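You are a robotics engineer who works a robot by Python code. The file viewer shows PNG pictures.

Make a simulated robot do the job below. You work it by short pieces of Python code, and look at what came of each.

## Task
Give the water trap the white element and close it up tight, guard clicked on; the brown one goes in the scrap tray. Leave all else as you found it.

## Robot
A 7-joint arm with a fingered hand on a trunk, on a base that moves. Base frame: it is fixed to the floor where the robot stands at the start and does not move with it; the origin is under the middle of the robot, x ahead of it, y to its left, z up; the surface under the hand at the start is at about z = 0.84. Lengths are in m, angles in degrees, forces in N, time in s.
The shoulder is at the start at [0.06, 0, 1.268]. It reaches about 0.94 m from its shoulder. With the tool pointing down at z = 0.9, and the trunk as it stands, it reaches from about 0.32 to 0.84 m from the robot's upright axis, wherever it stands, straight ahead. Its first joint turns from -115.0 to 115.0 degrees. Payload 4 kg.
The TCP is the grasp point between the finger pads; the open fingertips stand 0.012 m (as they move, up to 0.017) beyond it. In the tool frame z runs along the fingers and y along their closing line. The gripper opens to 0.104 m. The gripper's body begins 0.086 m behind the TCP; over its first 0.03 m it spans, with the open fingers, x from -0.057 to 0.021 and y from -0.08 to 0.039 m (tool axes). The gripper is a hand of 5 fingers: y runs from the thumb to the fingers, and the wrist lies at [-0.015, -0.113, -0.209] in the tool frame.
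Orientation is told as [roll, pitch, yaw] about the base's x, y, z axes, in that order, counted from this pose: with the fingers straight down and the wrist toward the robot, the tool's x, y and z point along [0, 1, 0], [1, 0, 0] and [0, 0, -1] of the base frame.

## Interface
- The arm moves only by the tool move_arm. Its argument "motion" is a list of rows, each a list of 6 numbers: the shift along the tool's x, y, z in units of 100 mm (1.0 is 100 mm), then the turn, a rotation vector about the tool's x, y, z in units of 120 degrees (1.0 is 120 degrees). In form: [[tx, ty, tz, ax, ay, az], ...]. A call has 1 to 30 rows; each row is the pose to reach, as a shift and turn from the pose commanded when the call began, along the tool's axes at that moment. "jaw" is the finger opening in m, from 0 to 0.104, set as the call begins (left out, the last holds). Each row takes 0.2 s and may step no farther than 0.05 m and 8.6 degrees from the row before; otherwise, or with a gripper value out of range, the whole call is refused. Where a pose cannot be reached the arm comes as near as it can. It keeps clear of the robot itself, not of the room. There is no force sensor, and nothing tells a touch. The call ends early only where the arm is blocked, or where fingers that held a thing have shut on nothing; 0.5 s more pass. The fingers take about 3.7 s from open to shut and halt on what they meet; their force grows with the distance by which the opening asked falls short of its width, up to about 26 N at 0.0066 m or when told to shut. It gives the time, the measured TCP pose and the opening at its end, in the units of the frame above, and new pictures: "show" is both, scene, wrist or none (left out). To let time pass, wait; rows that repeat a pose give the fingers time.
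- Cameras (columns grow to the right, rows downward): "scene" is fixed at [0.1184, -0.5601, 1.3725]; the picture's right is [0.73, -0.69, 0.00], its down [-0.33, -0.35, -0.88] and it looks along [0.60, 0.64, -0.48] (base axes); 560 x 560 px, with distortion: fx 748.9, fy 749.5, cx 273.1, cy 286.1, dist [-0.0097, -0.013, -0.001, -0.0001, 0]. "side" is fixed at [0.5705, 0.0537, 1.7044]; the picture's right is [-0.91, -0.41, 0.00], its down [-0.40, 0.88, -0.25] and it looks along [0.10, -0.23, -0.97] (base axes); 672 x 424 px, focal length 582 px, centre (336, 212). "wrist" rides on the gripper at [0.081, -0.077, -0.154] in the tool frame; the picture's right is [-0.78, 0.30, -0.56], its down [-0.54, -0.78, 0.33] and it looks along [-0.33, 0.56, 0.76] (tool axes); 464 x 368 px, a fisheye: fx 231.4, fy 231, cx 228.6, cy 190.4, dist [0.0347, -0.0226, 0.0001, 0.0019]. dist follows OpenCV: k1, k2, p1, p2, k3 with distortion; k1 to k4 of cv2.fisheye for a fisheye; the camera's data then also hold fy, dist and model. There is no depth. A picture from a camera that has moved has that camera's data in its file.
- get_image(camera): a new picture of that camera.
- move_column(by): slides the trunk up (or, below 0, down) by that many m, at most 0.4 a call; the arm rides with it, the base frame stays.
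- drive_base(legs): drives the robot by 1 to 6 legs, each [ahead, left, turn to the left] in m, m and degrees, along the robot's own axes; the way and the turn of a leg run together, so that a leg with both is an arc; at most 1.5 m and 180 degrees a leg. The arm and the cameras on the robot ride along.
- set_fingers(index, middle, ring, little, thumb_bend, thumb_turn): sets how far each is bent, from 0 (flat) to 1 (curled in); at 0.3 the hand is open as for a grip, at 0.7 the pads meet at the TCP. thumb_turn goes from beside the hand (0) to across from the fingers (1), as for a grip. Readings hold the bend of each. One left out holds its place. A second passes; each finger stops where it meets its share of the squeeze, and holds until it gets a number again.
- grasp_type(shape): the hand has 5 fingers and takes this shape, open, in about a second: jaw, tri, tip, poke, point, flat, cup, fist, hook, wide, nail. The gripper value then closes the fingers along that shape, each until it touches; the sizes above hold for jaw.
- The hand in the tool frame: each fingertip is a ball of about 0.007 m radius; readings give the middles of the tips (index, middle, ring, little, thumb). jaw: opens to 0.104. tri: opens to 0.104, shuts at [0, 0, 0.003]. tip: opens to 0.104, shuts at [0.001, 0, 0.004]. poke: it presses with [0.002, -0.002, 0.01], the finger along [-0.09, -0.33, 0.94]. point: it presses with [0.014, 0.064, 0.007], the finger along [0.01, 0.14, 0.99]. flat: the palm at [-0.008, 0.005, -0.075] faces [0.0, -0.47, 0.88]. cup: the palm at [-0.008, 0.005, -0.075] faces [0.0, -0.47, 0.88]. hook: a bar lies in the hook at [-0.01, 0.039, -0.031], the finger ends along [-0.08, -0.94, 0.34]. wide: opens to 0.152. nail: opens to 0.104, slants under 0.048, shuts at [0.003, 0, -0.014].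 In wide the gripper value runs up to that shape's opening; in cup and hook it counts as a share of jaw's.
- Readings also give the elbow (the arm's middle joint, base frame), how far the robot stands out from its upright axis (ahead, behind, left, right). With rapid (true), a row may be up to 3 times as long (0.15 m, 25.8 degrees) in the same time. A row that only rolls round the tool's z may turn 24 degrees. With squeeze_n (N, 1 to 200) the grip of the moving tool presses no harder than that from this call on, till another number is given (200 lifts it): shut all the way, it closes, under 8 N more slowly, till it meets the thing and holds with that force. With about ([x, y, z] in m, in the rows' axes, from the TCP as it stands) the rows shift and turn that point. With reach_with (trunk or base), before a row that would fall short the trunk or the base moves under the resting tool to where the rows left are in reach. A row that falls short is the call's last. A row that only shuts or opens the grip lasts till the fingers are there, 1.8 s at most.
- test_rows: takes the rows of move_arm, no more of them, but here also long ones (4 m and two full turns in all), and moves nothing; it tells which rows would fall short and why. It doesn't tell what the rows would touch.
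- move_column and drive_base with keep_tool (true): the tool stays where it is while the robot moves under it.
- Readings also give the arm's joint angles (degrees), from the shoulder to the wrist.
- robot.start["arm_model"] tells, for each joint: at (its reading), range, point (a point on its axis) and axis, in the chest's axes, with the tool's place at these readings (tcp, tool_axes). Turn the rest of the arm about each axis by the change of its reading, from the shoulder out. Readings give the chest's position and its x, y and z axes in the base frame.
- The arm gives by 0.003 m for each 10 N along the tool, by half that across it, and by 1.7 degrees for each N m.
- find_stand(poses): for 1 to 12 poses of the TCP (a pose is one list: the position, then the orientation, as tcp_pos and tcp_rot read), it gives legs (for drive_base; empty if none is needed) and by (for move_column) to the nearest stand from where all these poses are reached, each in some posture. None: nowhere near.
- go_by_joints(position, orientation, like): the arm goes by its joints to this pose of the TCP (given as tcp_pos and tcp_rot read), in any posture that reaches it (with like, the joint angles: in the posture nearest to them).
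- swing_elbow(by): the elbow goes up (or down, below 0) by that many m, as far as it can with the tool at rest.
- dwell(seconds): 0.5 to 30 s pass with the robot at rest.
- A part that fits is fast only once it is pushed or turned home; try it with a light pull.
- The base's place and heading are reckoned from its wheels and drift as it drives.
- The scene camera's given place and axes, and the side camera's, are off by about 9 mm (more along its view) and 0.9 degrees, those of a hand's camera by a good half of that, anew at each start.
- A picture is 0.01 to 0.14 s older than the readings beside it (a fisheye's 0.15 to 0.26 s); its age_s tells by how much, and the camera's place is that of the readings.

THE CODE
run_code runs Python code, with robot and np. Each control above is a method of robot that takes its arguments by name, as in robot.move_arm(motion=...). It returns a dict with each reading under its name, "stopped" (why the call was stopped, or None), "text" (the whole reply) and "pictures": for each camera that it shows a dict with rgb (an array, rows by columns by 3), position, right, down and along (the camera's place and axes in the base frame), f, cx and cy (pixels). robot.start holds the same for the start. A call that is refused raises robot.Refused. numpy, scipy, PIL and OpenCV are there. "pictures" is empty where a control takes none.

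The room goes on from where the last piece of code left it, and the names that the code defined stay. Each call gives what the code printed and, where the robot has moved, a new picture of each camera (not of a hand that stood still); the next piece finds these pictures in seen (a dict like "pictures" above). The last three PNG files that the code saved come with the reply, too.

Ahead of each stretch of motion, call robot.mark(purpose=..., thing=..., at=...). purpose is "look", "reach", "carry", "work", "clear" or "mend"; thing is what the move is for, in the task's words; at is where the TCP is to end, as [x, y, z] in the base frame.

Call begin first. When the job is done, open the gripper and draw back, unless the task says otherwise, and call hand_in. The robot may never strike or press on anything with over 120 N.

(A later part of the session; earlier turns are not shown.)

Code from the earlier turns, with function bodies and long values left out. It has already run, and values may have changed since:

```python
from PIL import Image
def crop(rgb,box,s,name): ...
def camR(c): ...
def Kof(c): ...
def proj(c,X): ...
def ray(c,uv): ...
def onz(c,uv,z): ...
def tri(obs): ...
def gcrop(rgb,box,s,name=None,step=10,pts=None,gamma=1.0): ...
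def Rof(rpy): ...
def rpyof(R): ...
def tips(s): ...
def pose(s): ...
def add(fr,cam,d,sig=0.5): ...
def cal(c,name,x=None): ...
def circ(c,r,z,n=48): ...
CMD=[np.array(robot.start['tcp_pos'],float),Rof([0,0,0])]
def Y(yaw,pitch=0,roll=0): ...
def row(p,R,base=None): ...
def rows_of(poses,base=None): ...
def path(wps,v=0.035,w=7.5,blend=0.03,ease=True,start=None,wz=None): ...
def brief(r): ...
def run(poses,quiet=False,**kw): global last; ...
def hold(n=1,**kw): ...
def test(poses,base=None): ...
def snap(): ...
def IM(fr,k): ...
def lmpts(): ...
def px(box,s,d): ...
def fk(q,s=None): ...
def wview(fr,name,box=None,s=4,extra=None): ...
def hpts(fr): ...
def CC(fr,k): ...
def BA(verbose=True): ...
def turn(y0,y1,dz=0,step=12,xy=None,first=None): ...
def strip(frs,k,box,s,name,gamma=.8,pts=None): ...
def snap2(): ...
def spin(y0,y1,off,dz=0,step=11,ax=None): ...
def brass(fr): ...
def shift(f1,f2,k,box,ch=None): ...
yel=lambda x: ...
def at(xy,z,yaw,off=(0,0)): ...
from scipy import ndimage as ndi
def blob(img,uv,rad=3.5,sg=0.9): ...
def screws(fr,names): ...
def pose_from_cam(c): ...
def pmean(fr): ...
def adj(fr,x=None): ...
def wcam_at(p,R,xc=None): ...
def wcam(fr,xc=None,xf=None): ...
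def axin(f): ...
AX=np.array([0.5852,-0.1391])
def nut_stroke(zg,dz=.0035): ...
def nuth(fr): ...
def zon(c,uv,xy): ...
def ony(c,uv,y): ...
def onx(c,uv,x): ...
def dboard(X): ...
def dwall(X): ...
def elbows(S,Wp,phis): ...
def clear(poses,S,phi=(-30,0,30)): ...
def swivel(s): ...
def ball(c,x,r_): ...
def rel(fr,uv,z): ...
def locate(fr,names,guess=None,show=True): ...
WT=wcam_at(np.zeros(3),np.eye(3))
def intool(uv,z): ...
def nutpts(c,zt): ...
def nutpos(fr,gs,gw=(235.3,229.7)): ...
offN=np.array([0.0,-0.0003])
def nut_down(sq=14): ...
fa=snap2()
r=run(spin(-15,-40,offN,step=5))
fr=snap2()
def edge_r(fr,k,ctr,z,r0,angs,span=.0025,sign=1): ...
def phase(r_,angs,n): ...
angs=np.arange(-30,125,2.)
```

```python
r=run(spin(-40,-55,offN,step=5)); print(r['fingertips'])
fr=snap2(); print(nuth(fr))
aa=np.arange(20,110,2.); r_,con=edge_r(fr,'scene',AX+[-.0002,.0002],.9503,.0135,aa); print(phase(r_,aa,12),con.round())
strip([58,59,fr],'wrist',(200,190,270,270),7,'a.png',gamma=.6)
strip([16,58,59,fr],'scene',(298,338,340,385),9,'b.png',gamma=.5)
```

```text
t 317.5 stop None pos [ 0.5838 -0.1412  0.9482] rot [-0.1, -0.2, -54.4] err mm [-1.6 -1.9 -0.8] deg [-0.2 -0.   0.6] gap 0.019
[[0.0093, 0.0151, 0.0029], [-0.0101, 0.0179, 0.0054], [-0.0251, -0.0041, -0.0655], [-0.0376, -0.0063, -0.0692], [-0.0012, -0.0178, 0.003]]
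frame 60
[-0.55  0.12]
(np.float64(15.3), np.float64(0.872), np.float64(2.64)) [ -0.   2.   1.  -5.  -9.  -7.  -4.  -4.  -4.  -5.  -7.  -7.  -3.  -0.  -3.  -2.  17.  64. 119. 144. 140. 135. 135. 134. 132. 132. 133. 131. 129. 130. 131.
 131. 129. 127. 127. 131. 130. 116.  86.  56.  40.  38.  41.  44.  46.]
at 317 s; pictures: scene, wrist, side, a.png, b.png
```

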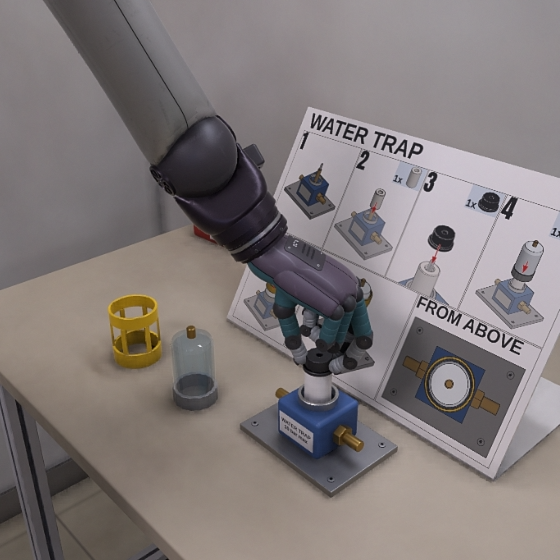

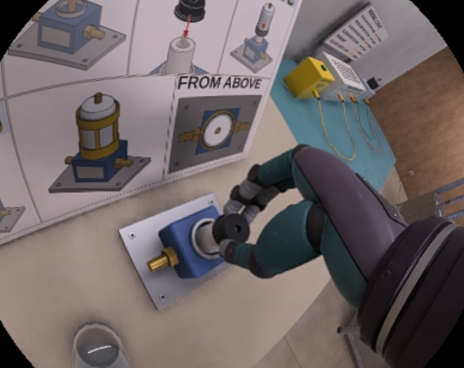

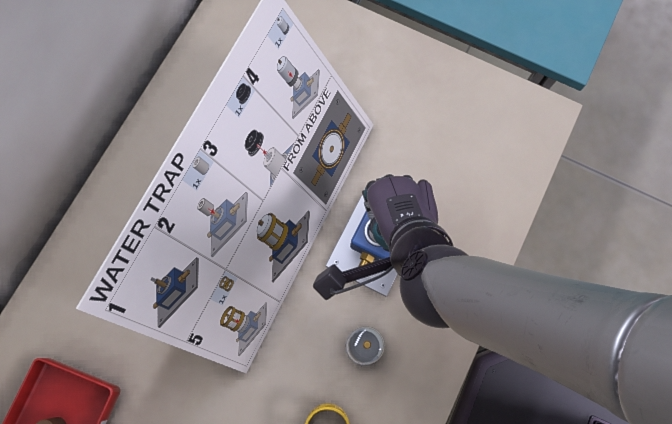

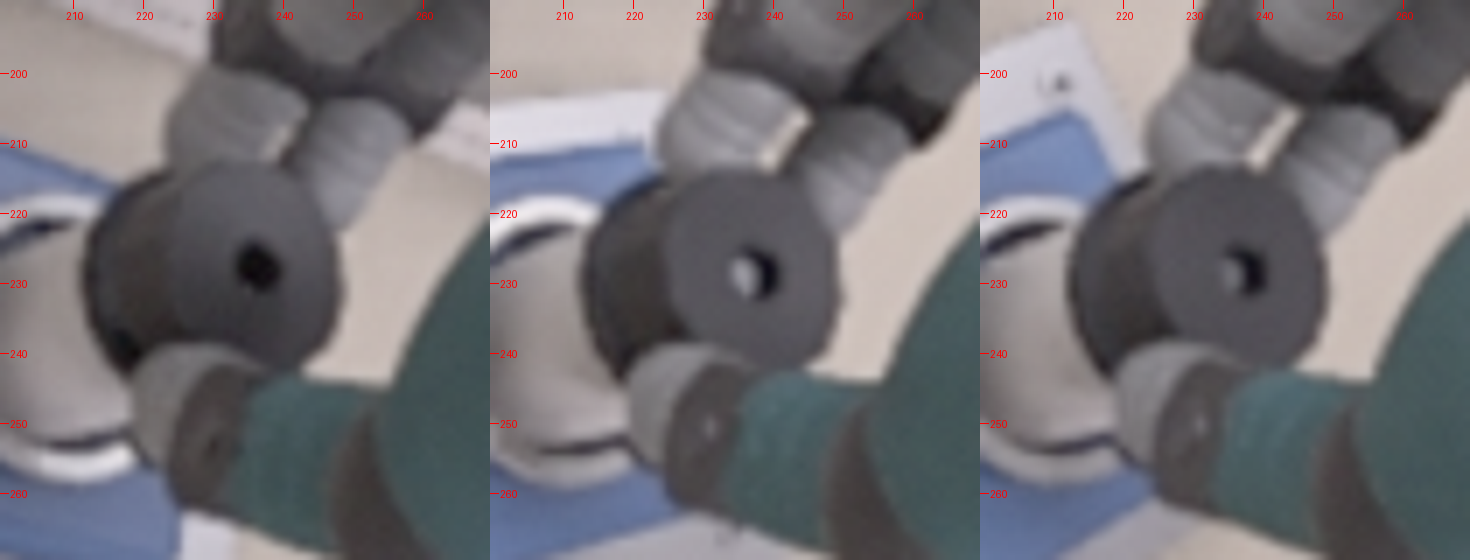

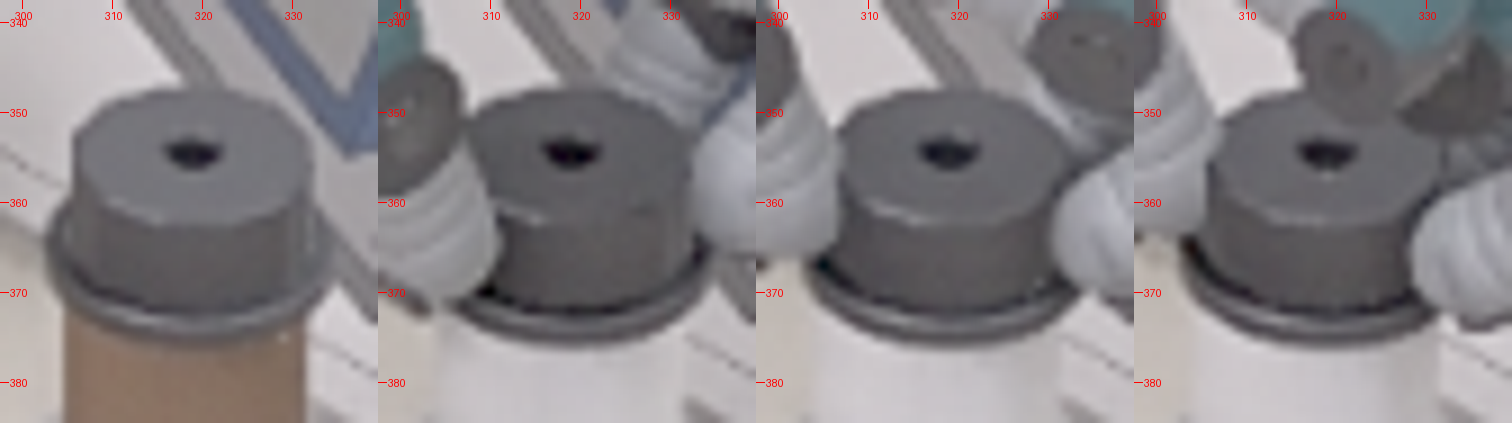

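```python
aa=np.arange(185,250,2.)
rs={}
for f,h in [(52,2.1),(54,1.3),(56,.55),(58,0),(59,0),(60,0)]:
    r_,con=edge_r(f,'scene',AX+[-.0002,.0002],.9357+h/1e3,.016,aa,span=.003); rs[f]=r_; print(f,phase(r_,aa,12),round(r_.mean()*1e3,2),np.round((r_[::2]-r_.mean())*1e3,1))
aa=np.arange(58,94,2.)
for f,h in [(16,0),(54,1.3),(56,.55),(58,0),(59,0),(60,0)]:
    r_,con=edge_r(f,'scene',AX+[-.0002,.0002],.9503+h/1e3,.0135,aa); print(f,np.round(r_*1e3,1))
ims=[]
for f in (16,54,56,58,59,60):
    a=IM(f,'scene')[346:378,304:334].astype(float).mean(2); m=np.median(a[6:12,6:10]); a=np.clip((a/m-.4)/.9,0,1)*255
    ims.append(np.array(Image.fromarray(a.astype(np.uint8)).resize((450,480),Image.BICUBIC)))
Image.fromarray(np.vstack([np.hstack(ims[:3]),np.hstack(ims[3:])])).save('a.png')
```

```text
52 (np.float64(0.9), np.float64(0.019), np.float64(0.118)) 17.37 [-0.4 -0.2  0.  -0.4 -0.3  0.1  0.1  0.1 -0.   0.2  0.2  0.2  0.1  0.1  0.1  0.1 -0.2]
54 (np.float64(6.1), np.float64(0.054), np.float64(0.109)) 17.39 [-0.3 -0.2 -0.2 -0.3 -0.2 -0.1 -0.   0.1  0.2  0.2  0.2  0.2  0.2  0.2  0.2 -0.2 -0.2]
56 (np.float64(16.7), np.float64(0.138), np.float64(0.098)) 17.07 [-0.4 -0.3  0.  -0.1 -0.1  0.1  0.  -0.3 -0.   0.2  0.2  0.2  0.2  0.  -0.1  0.1  0.2]
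58 (np.float64(17.7), np.float64(0.021), np.float64(0.07)) 16.92 [-0.3 -0.1 -0.2  0.1  0.  -0.2  0.1  0.   0.   0.   0.1  0.1 -0.   0.1  0.1  0.   0. ]
59 (np.float64(27.9), np.float64(0.035), np.float64(0.073)) 17.01 [-0.3 -0.1 -0.2  0.1 -0.1 -0.   0.2  0.   0.   0.1  0.   0.1  0.   0.1  0.2 -0.  -0.1]
60 (np.float64(28.9), np.float64(0.01), np.float64(0.074)) 17.04 [-0.4 -0.2 -0.1  0.1 -0.1 -0.1  0.1  0.   0.1  0.1  0.   0.   0.   0.1  0.1  0.1 -0.1]
16 [13.7 13.6 13.5 13.4 13.4 13.4 13.3 13.3 13.3 13.4 13.6 13.6 13.6 13.6 13.7 13.8 13.8 13.7]
54 [13.6 13.4 13.4 13.4 13.5 13.5 13.5 13.4 13.3 13.3 13.3 13.4 13.6 13.7 13.7 13.5 13.4 13.4]
56 [13.7 13.7 13.6 13.5 13.4 13.4 13.4 13.3 13.3 13.2 13.2 13.2 13.1 13.  12.9 13.1 13.5 13.7]
58 [13.7 13.6 13.5 13.4 13.4 13.3 13.3 13.3 13.3 13.5 13.6 13.6 13.6 13.7 13.9 13.9 13.7 13.5]
59 [13.3 13.3 13.4 13.5 13.6 13.6 13.5 13.4 13.2 13.1 13.2 13.3 13.4 13.5 13.6 13.8 13.8 13.7]
60 [13.4 13.2 13.1 13.1 13.3 13.5 13.6 13.6 13.6 13.6 13.7 13.6 13.5 13.4 13.3 13.2 13.2 13.2]
at 317 s; pictures: a.png
```

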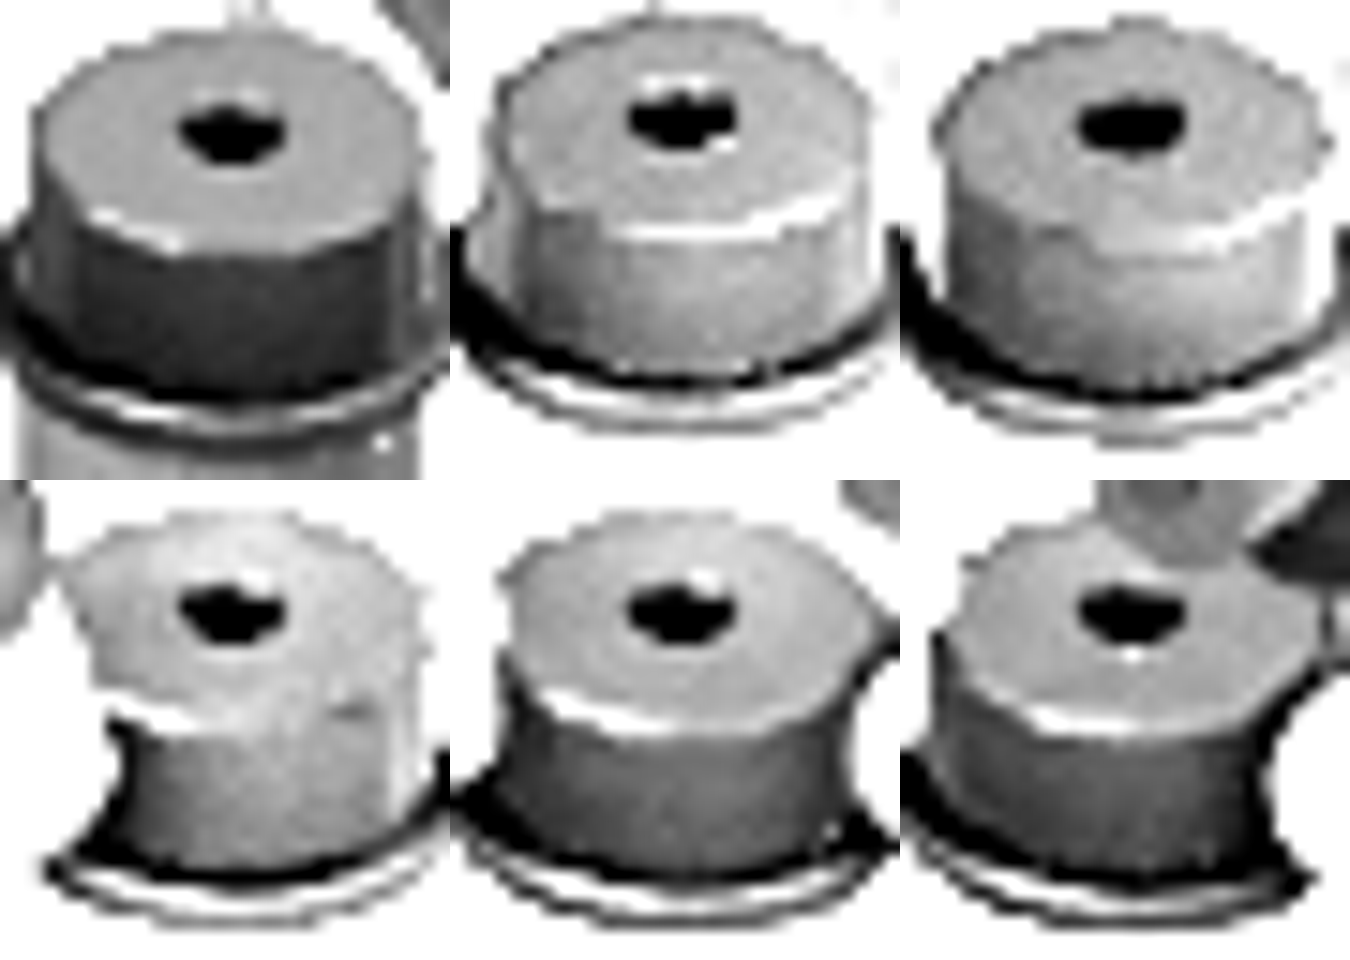

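```python
def wphase(f,aa=np.arange(150,216,3.)):
    g=IM(f,'wrist').astype(float).mean(2); rs=np.linspace(.0105,.0175,71); out=[];con=[]
    for a in np.radians(aa):
        uv=proj(WT,np.c_[rs*np.cos(a),rs*np.sin(a),np.full(71,-.0012)]); v=ndi.map_coordinates(g,[uv[:,1],uv[:,0]],order=3); d=np.clip(np.diff(v),0,None)**2
        out.append((d*(rs[1:]+rs[:-1])/2).sum()/d.sum()); con.append(v[-1]-v[0])
    out=np.array(out); print(f,phase(out,aa,12),np.round(out*1e3,1),round(min(con)))
r=run(spin(-55,-90,offN,step=5),jaw=0.0,squeeze_n=200); print(r['fingertips'])
fr=snap2(); print(nuth(fr))
for f in (57,58,59,60,fr): wphase(f)
strip([60,fr],'wrist',(200,190,270,270),9,'a.png',gamma=.6)
strip([60,fr],'scene',(290,330,350,410),10,'b.png',gamma=.5)
```

```text
t 319.5 stop None pos [ 0.5836 -0.1414  0.9479] rot [-0.1, -0.3, -89.0] err mm [-1.6 -2.  -1.1] deg [-0.3  0.1  1. ] gap 0.0176
[[0.0093, 0.0151, 0.0029], [-0.0109, 0.017, 0.0033], [-0.0251, -0.0041, -0.0655], [-0.0376, -0.0063, -0.0692], [-0.0032, -0.0169, 0.0029]]
frame 61
[-0.2   0.12]
57 (np.float64(21.8), np.float64(0.134), np.float64(0.084)) [14.7 14.6 14.5 14.4 14.5 14.6 14.7 14.7 14.7 14.7 14.6 14.4 14.4 14.5 14.5 14.5 14.5 14.4 14.3 14.2 14.  13.8] 33
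58 (np.float64(15.8), np.float64(0.126), np.float64(0.063)) [13.6 13.5 13.6 13.8 13.9 14.  14.1 14.  13.9 13.8 13.8 13.9 14.  14.  14.  14.  14.  14.  13.8 13.7 13.7 13.6] 16
59 (np.float64(17.4), np.float64(0.205), np.float64(0.136)) [14.8 14.7 14.7 14.8 15.  15.3 15.5 15.3 15.1 15.1 15.1 15.3 15.3 15.2 15.4 15.5 15.4 15.2 15.  14.7 14.4 14.2] 11
60 (np.float64(19.9), np.float64(0.071), np.float64(0.097)) [14.7 14.6 14.5 14.5 14.6 14.7 14.7 14.7 14.8 14.8 14.7 14.6 14.6 14.7 14.8 14.8 14.7 14.6 14.5 14.4 14.2 14. ] 11
61 (np.float64(29.9), np.float64(0.253), np.float64(0.059)) [14.9 15.  14.9 14.7 14.6 14.5 14.6 14.7 14.8 15.  15.1 15.  14.7 14.5 14.3 14.3 14.4 14.4 14.4 14.4 14.3 14.1] 14
at 319 s; pictures: scene, wrist, side, a.png, b.png
```

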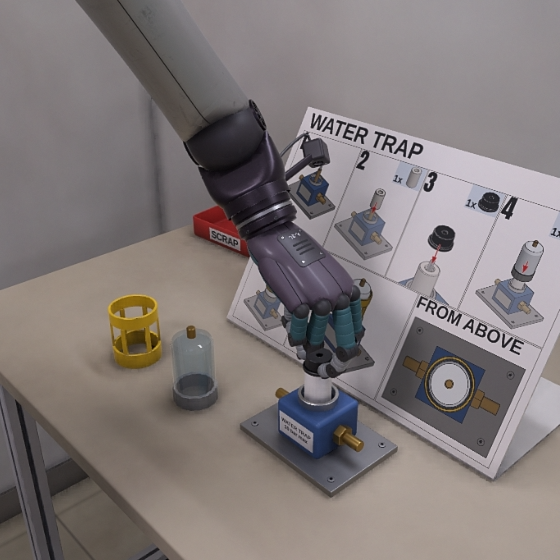

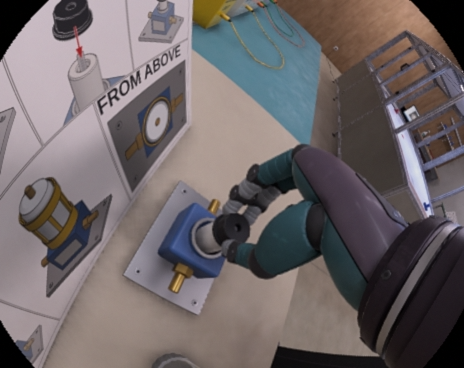

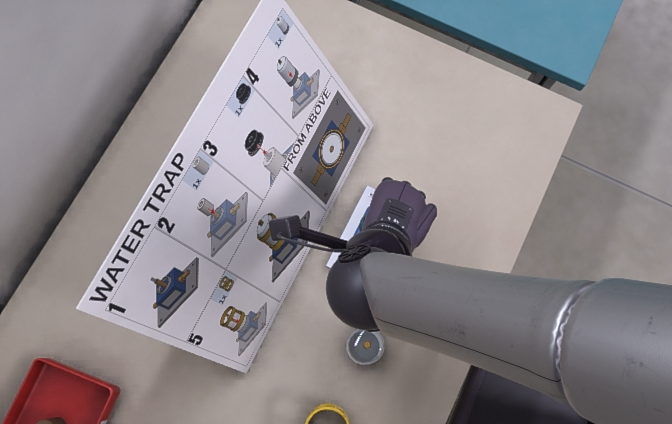

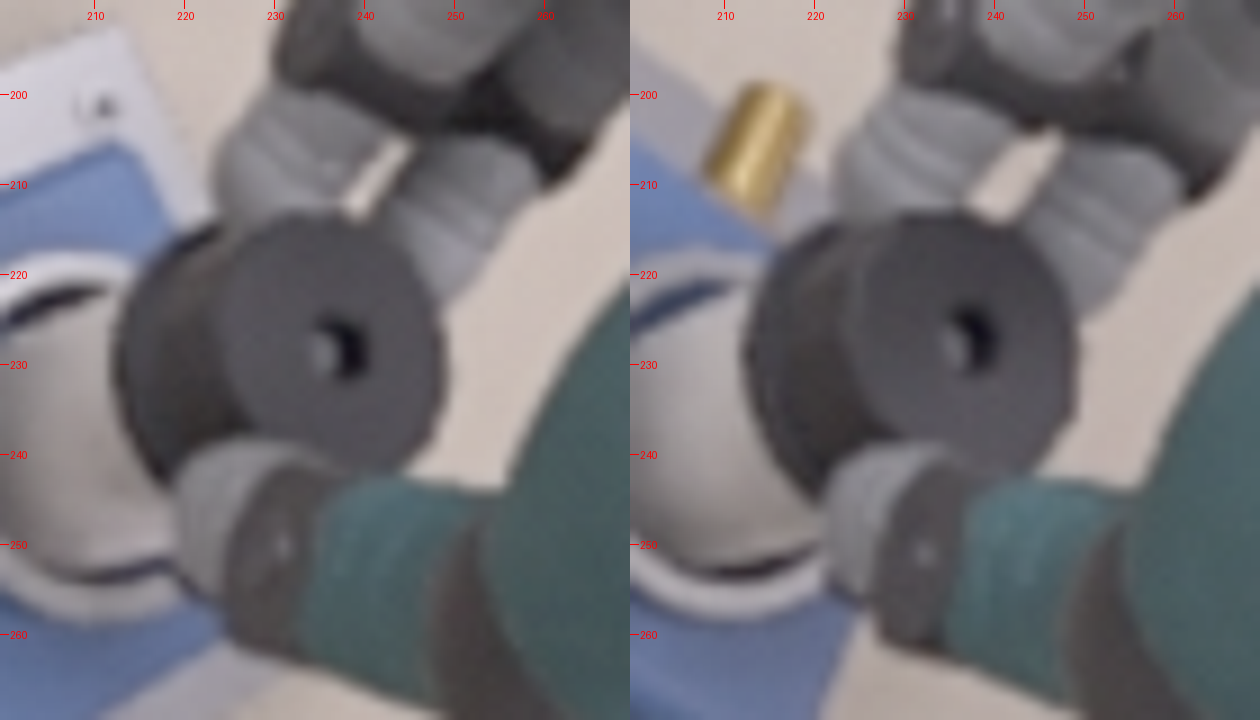

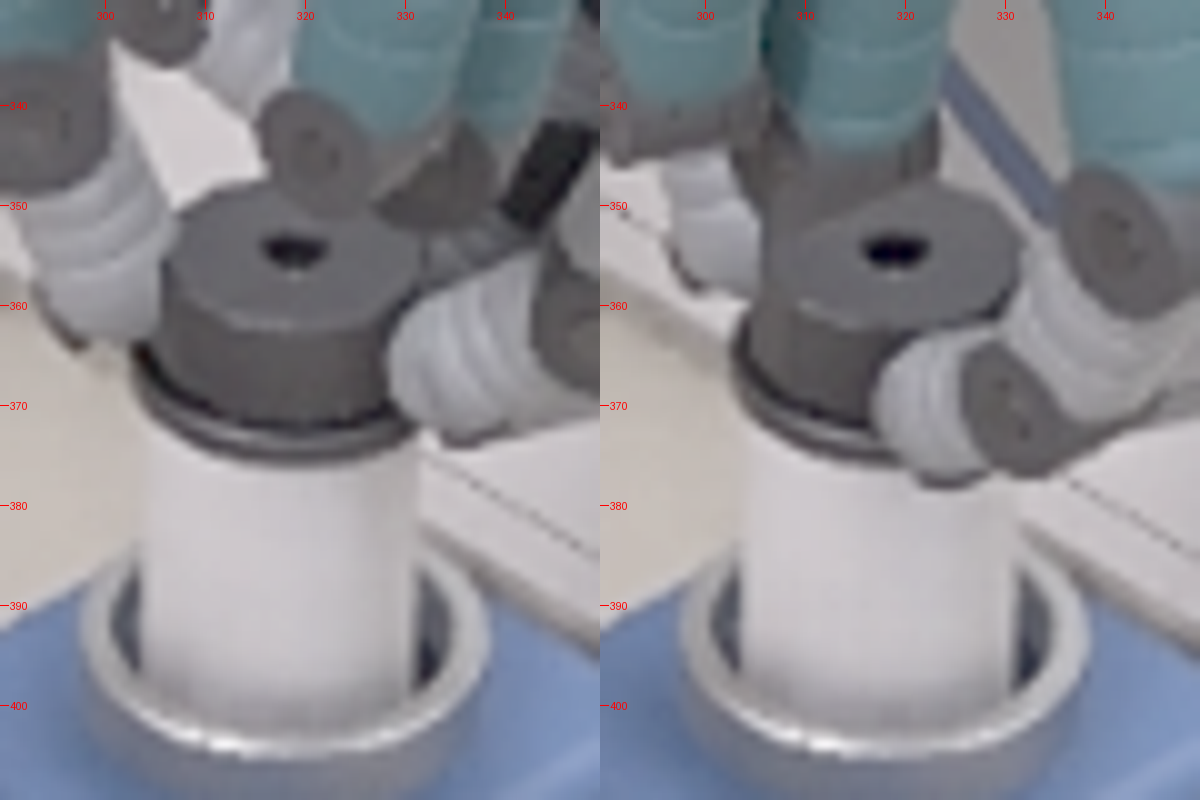

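```python
r=run(spin(-90,-102,offN,step=4)); print(r['fingertips'])
fr=snap2()
for f in (60,61,fr): wphase(f)
for f in (16,61,fr):
    r_,con=edge_r(f,'scene',AX+[-.0002,.0002],.9503,.0135,np.arange(-25,25,3.)); print(f,np.round(r_*1e3,1),round(con.min()))
strip([61,fr],'wrist',(200,190,270,270),9,'a.png',gamma=.6)
strip([16,61,fr],'scene',(290,330,350,410),8,'b.png',gamma=.5)
gcrop(IM(30,'side'),(340,320,390,372),14,'c.png')
```

```text
t 320.9 stop None pos [ 0.5842 -0.1419  0.9494] rot [0.0, -0.4, -101.0] err mm [-0.9 -2.5  0.4] deg [-0.4  0.1  1. ] gap 0.0165
[[0.0088, 0.0153, 0.0038], [-0.0109, 0.017, 0.0033], [-0.0251, -0.0041, -0.0655], [-0.0376, -0.0063, -0.0692], [-0.0032, -0.0169, 0.0029]]
frame 62
60 (np.float64(19.9), np.float64(0.071), np.float64(0.097)) [14.7 14.6 14.5 14.5 14.6 14.7 14.7 14.7 14.8 14.8 14.7 14.6 14.6 14.7 14.8 14.8 14.7 14.6 14.5 14.4 14.2 14. ] 11
61 (np.float64(29.9), np.float64(0.253), np.float64(0.059)) [14.9 15.  14.9 14.7 14.6 14.5 14.6 14.7 14.8 15.  15.1 15.  14.7 14.5 14.3 14.3 14.4 14.4 14.4 14.4 14.3 14.1] 14
62 (np.float64(27.4), np.float64(0.213), np.float64(0.062)) [14.7 14.6 14.5 14.5 14.4 14.4 14.5 14.6 14.7 14.8 14.8 14.6 14.5 14.4 14.2 14.2 14.3 14.4 14.4 14.3 14.1 13.9] 14
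16 [13.6 13.6 13.6 13.6 13.7 13.8 13.9 14.  14.2 14.4 14.  13.8 13.7 13.5 13.7 13.9 13.9] -13
61 [13.5 13.5 13.5 13.6 13.6 13.8 13.9 14.  14.  14.  13.8 13.5 13.4 13.4 13.4 13.7 14.2] -8
62 [15.7 15.7 15.5 15.6 15.3 14.2 13.8 14.1 14.8 15.2 13.  13.4 13.6 13.4 13.6 13.9 13.8] -6
at 321 s; pictures: scene, wrist, side, a.png, b.png, c.png
```

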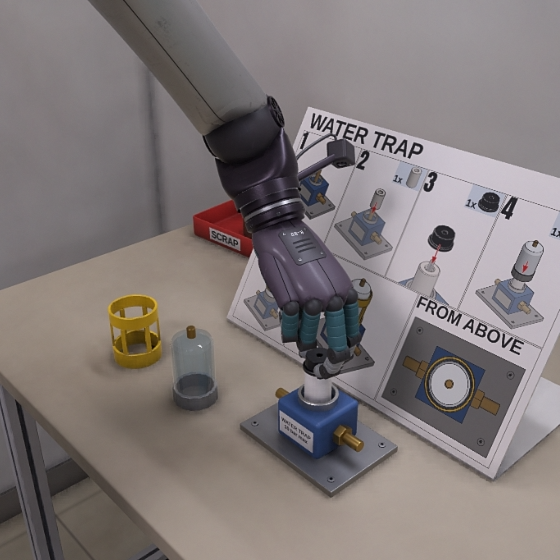

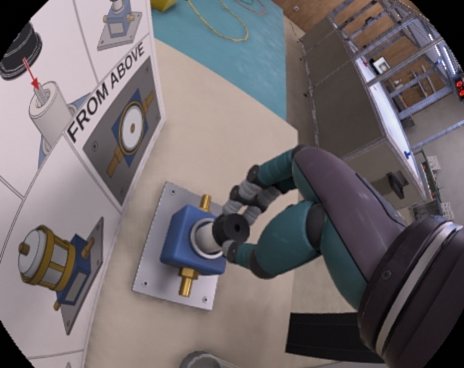

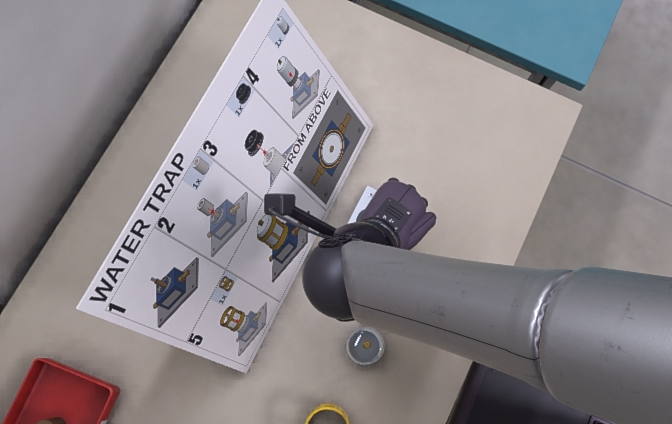

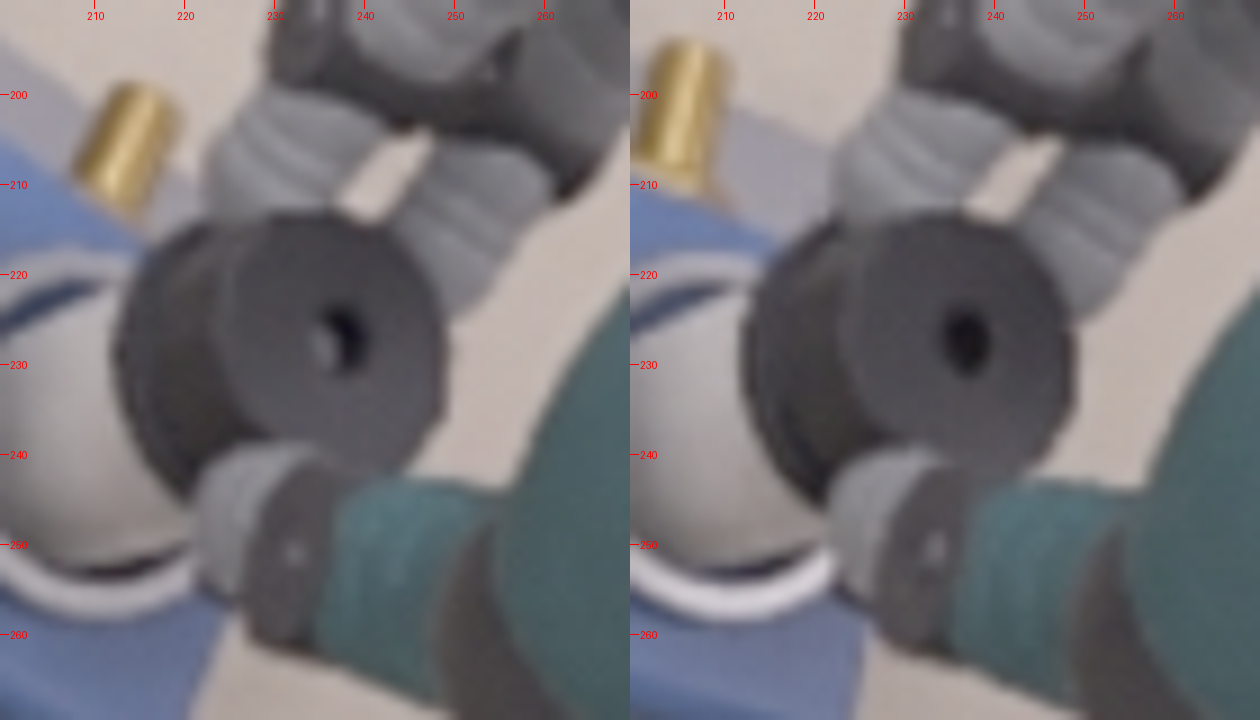

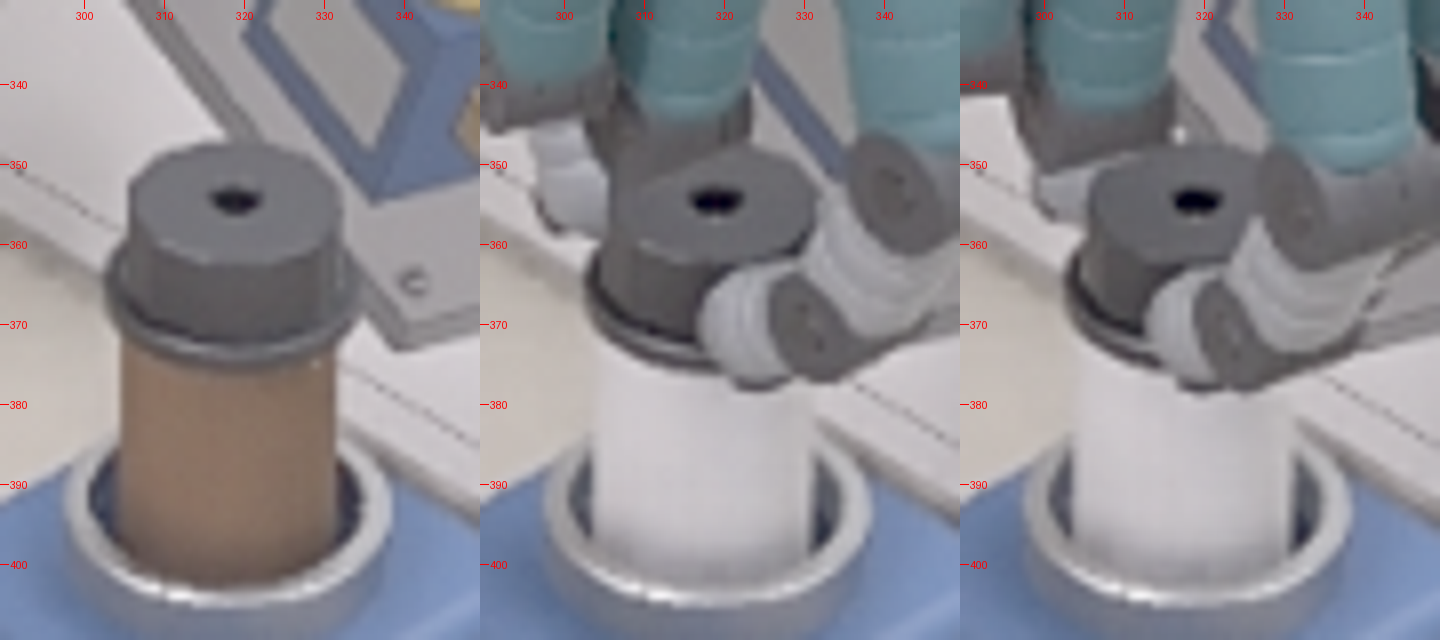

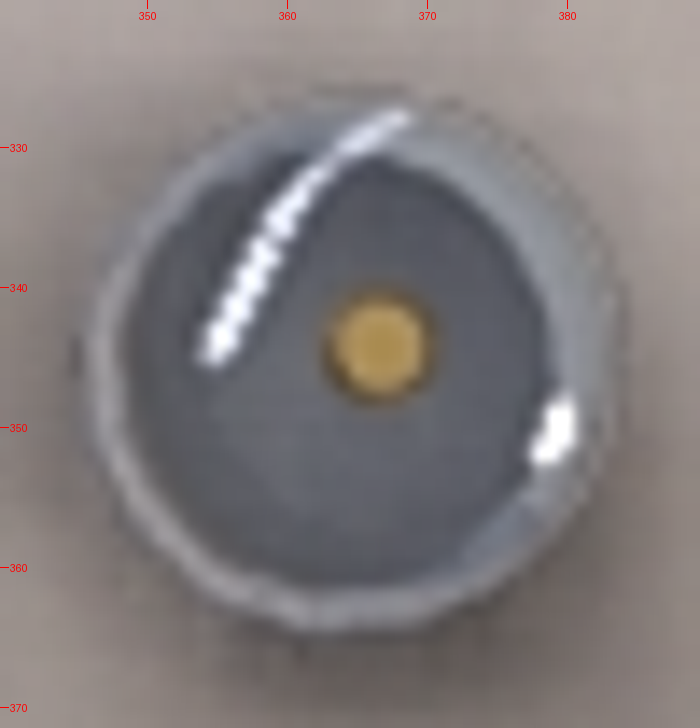

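```python
BT,e=tri([(CC(30,'side'),(366.6,344.3)),(CC(30,'scene'),(190.3,327.5))]); print(BT,e)
robot.mark(purpose='clear',thing='black nut',at=[*AX,1.0])
r=run([at(AX,.949,-101,offN)]*4,jaw=0.068)
offB=np.array([0.0,0.0])
robot.mark(purpose='reach',thing='bowl',at=[*BT[:2],0.905])
ps=path([([*AX,1.01],Y(-92)),([0.555,-0.04,1.015],Y(-25)),([*BT[:2],0.985],Y(-3)),([*BT[:2],0.905],Y(0))],blend=[.025,.03,.025],v=.028,w=8.3)
r=run(ps); print(r['joint angles'])
fr=snap2()
for f in (16,58,fr):
    aa=np.arange(58,94,2.); r_,con=edge_r(f,'scene',AX+[-.0002,.0002],.9503,.0135,aa); print(f,np.round(r_*1e3,1),r_.mean())
for f in (16,fr):
    r_,con=edge_r(f,'scene',AX+[-.0002,.0002],.9503,.0135,angs); print(f,phase(r_,angs,12),nuth(f))
strip([16,fr],'scene',(290,330,350,410),10,'a.png',gamma=.6)
strip([16,fr],'wrist',(170,170,280,290),6.5,'b.png',gamma=.8)
strip([16,fr],'scene',(145,300,245,420),7,'c.png',gamma=.8)
```

```text
[0.5395 0.0124 0.9345] [array([-0.1, -0.2]), array([-0.3,  0. ])]
t 322.9 stop None pos [ 0.5847 -0.1425  0.949 ] rot [0.0, -0.3, -100.7] err mm [-0.4 -3.1  0. ] deg [-0.3  0.1  0.3] gap 0.0658
t 326.9 stop None pos [0.5354 0.0097 0.9042] rot [-0.2, 0.1, 0.2] err mm [-4.1 -2.7 -0.8] deg [-0.2  0.1  0.2] gap 0.066
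[18.6, 59.9, 20.6, 111.6, 20.5, -28.6, -35.2]
frame 63
16 [13.7 13.6 13.5 13.4 13.4 13.4 13.3 13.3 13.3 13.4 13.6 13.6 13.6 13.6 13.7 13.8 13.8 13.7] 0.013534202137258918
58 [13.7 13.6 13.5 13.4 13.4 13.3 13.3 13.3 13.3 13.5 13.6 13.6 13.6 13.7 13.9 13.9 13.7 13.5] 0.013539325591179974
63 [13.3 13.2 13.3 13.4 13.5 13.5 13.5 13.6 13.6 13.7 13.7 13.6 13.5 13.4 13.4 13.3 13.2 13.2] 0.013440710490884807
16 (np.float64(28.8), np.float64(0.292), np.float64(0.311)) [0. 0.]
63 (np.float64(22.9), np.float64(0.141), np.float64(0.391)) [ 0.1  -0.06]
at 327 s; pictures: scene, wrist, side, a.png, b.png, c.png
```

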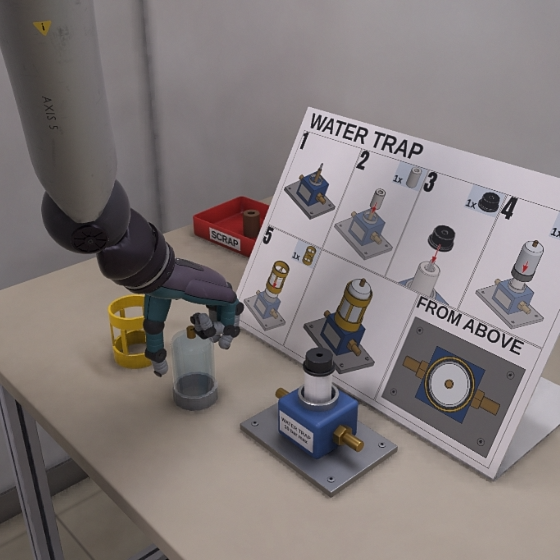

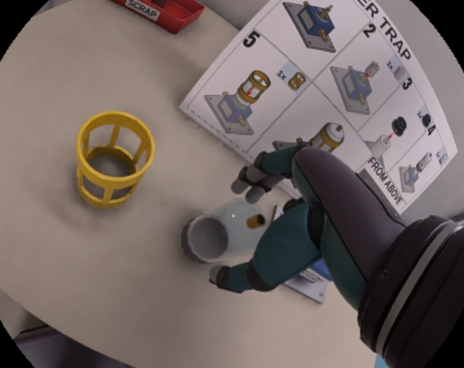

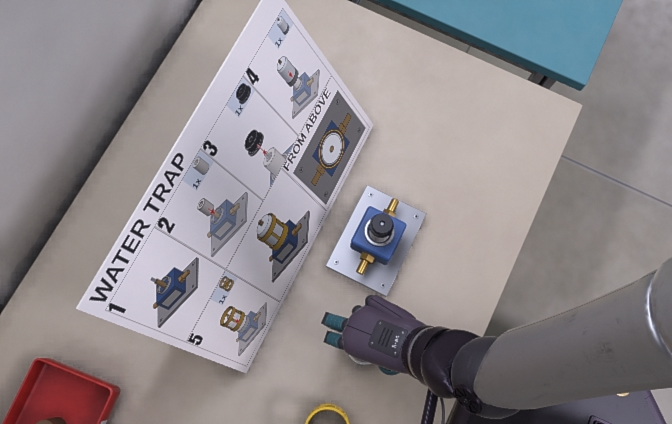

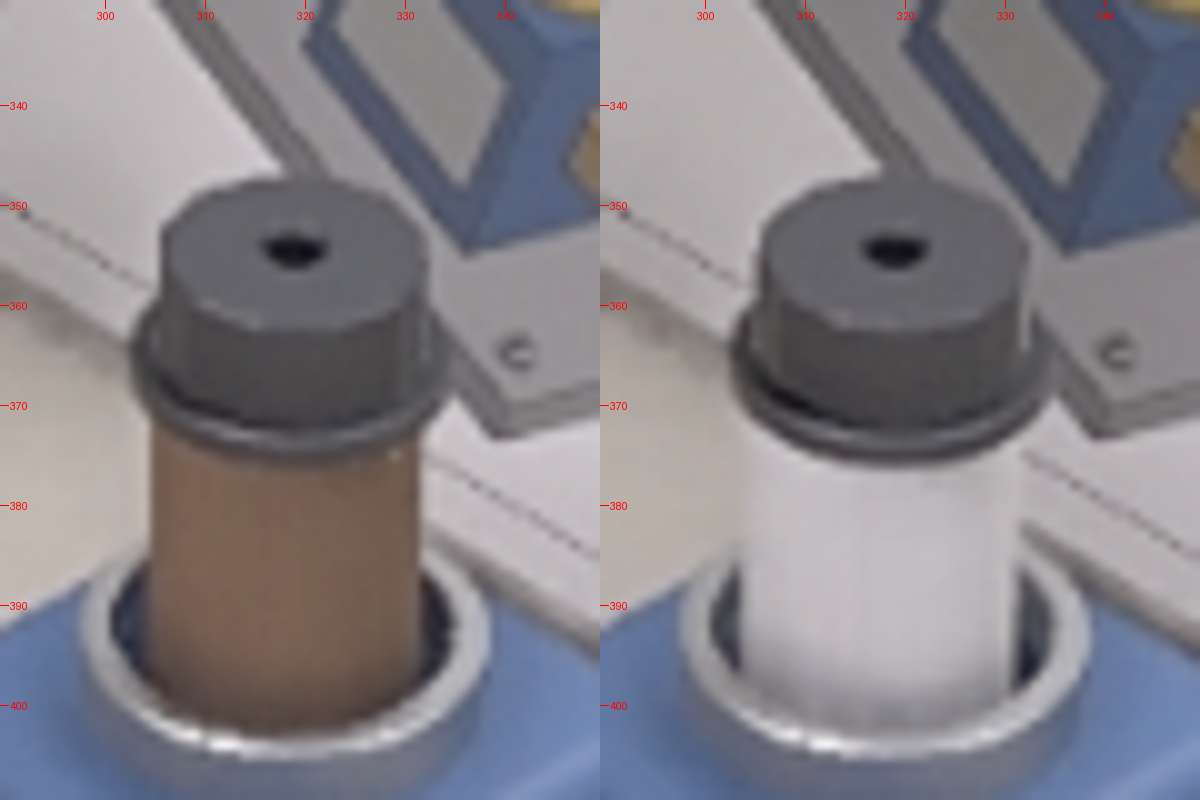

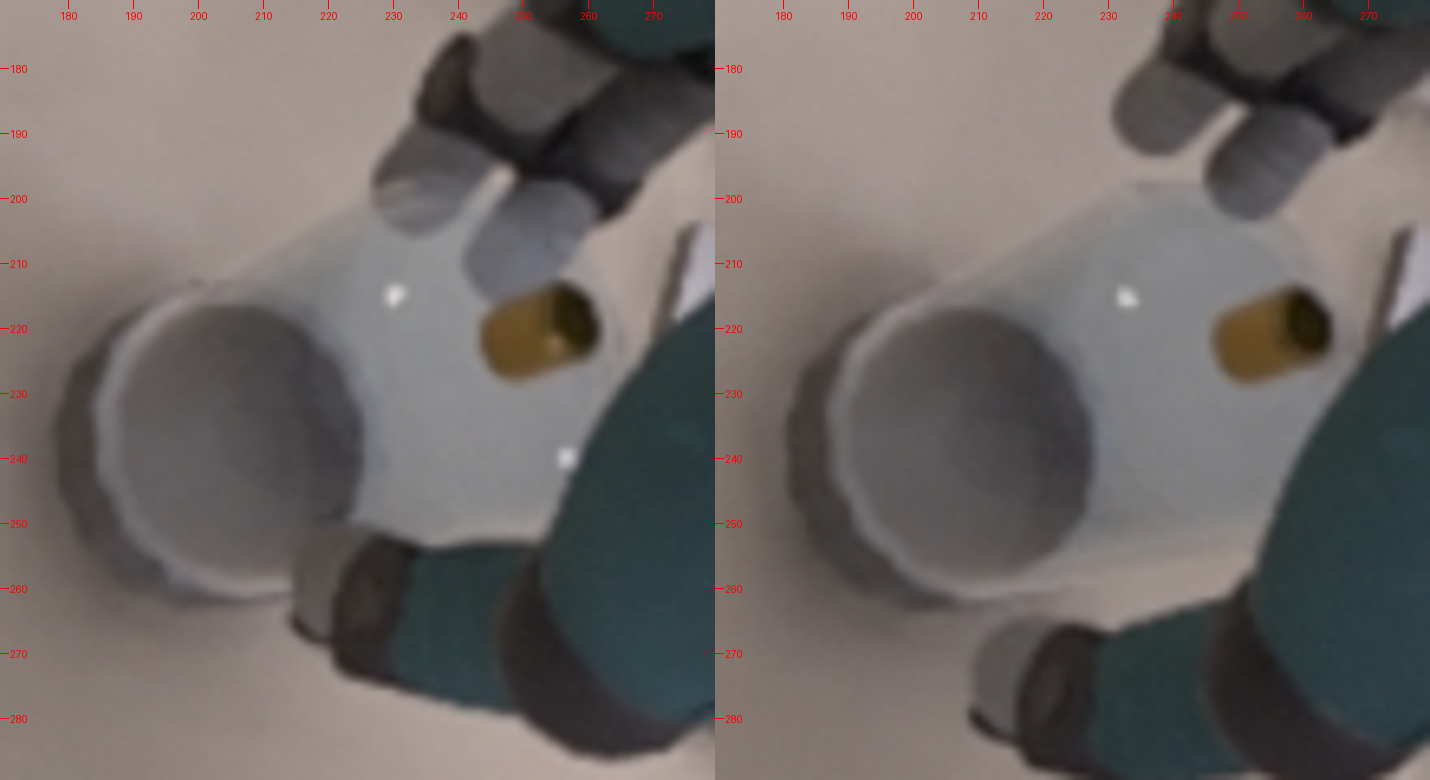

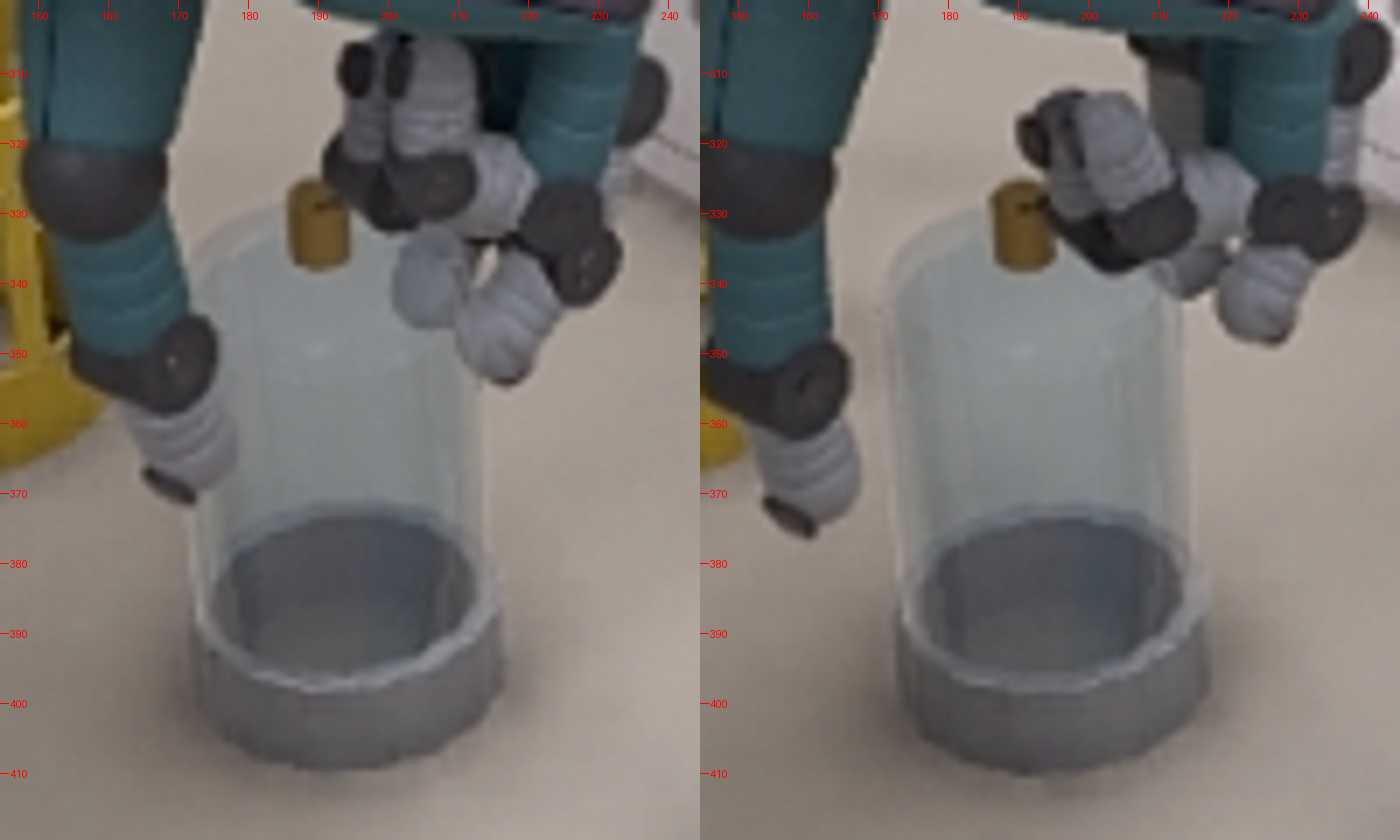

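```python
r=hold(1,jaw=0.0,squeeze_n=20); print(r['fingertips'])
fa=snap2()
assert 0.033<r['finger_gap']<0.045
robot.mark(purpose='carry',thing='bowl',at=[*AX,0.965])
ps=[(CMD[0]+[0,0,.006],Y(0))]
ps+=path([([*CMD[0][:2],0.99],Y(15)),([0.555,-0.035,1.058],Y(75)),([*AX,1.058],Y(142)),([*AX,1.022],Y(152))],blend=[.035,.03,.018],v=.026,w=8.3,start=ps[0])
test(ps[::2]+[at(AX,.965,y) for y in range(152,-150,-25)])
r=run(ps); print(r['fingertips'],r['joint angles'])
fr=snap2(); p,R=locate(fr,'AB',CMD[0])
strip([63,fa,fr],'wrist',(175,190,270,275),5.2,'a.png',gamma=.8)
def bowlpts(c,zb): return np.vstack([circ(c,.0256,zb,40),circ(c,.0256,zb+.016,40),circ(c,.0047,zb+.0938,10)])
pts=bowlpts(AX,1.022-.0645)
gcrop(IM(fr,'scene'),(280,255,360,385),8,'b.png',pts=proj(CC(fr,'scene'),pts),gamma=.8)
gcrop(IM(fr,'wrist'),(150,190,275,285),9,'c.png',pts=proj(CC(fr,'wrist'),pts),gamma=.8)
```

```text
t 328.8 stop None pos [0.5354 0.0097 0.9041] rot [-0.2, 0.2, 0.2] err mm [-4.1 -2.7 -0.9] deg [-0.2  0.2  0.2] gap 0.0396
[[0.0088, 0.0268, 0.0041], [-0.009, 0.0269, 0.0039], [-0.0252, -0.0072, -0.0614], [-0.0364, -0.0074, -0.0685], [-0.0004, -0.0301, 0.0033]]
frame 64
every row is in reach
t 333.9 stop None pos [ 0.5824 -0.142   1.0219] rot [0.0, -0.2, 152.3] err mm [-2.8 -2.9 -0.1] deg [0.1 0.2 0.3] gap 0.0385
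[[0.0088, 0.0261, 0.0045], [-0.0095, 0.0261, 0.004], [-0.0245, -0.0039, -0.0659], [-0.0373, -0.0054, -0.0714], [0.0016, -0.0296, 0.0025]] [32.6, 80.7, 54.1, 41.6, -38.0, 107.4, -150.5]
frame 65
frame 65 true [ 0.5843 -0.1401  1.0219] [  0.06  -0.21 152.31] vs reading mm [ 1.7  2.3 -0. ] vs CMD mm [-0.9 -1.  -0.1] res px [ 0.  -0.1  0.   0.1]
at 334 s; pictures: scene, wrist, side, a.png, b.png, c.png
```

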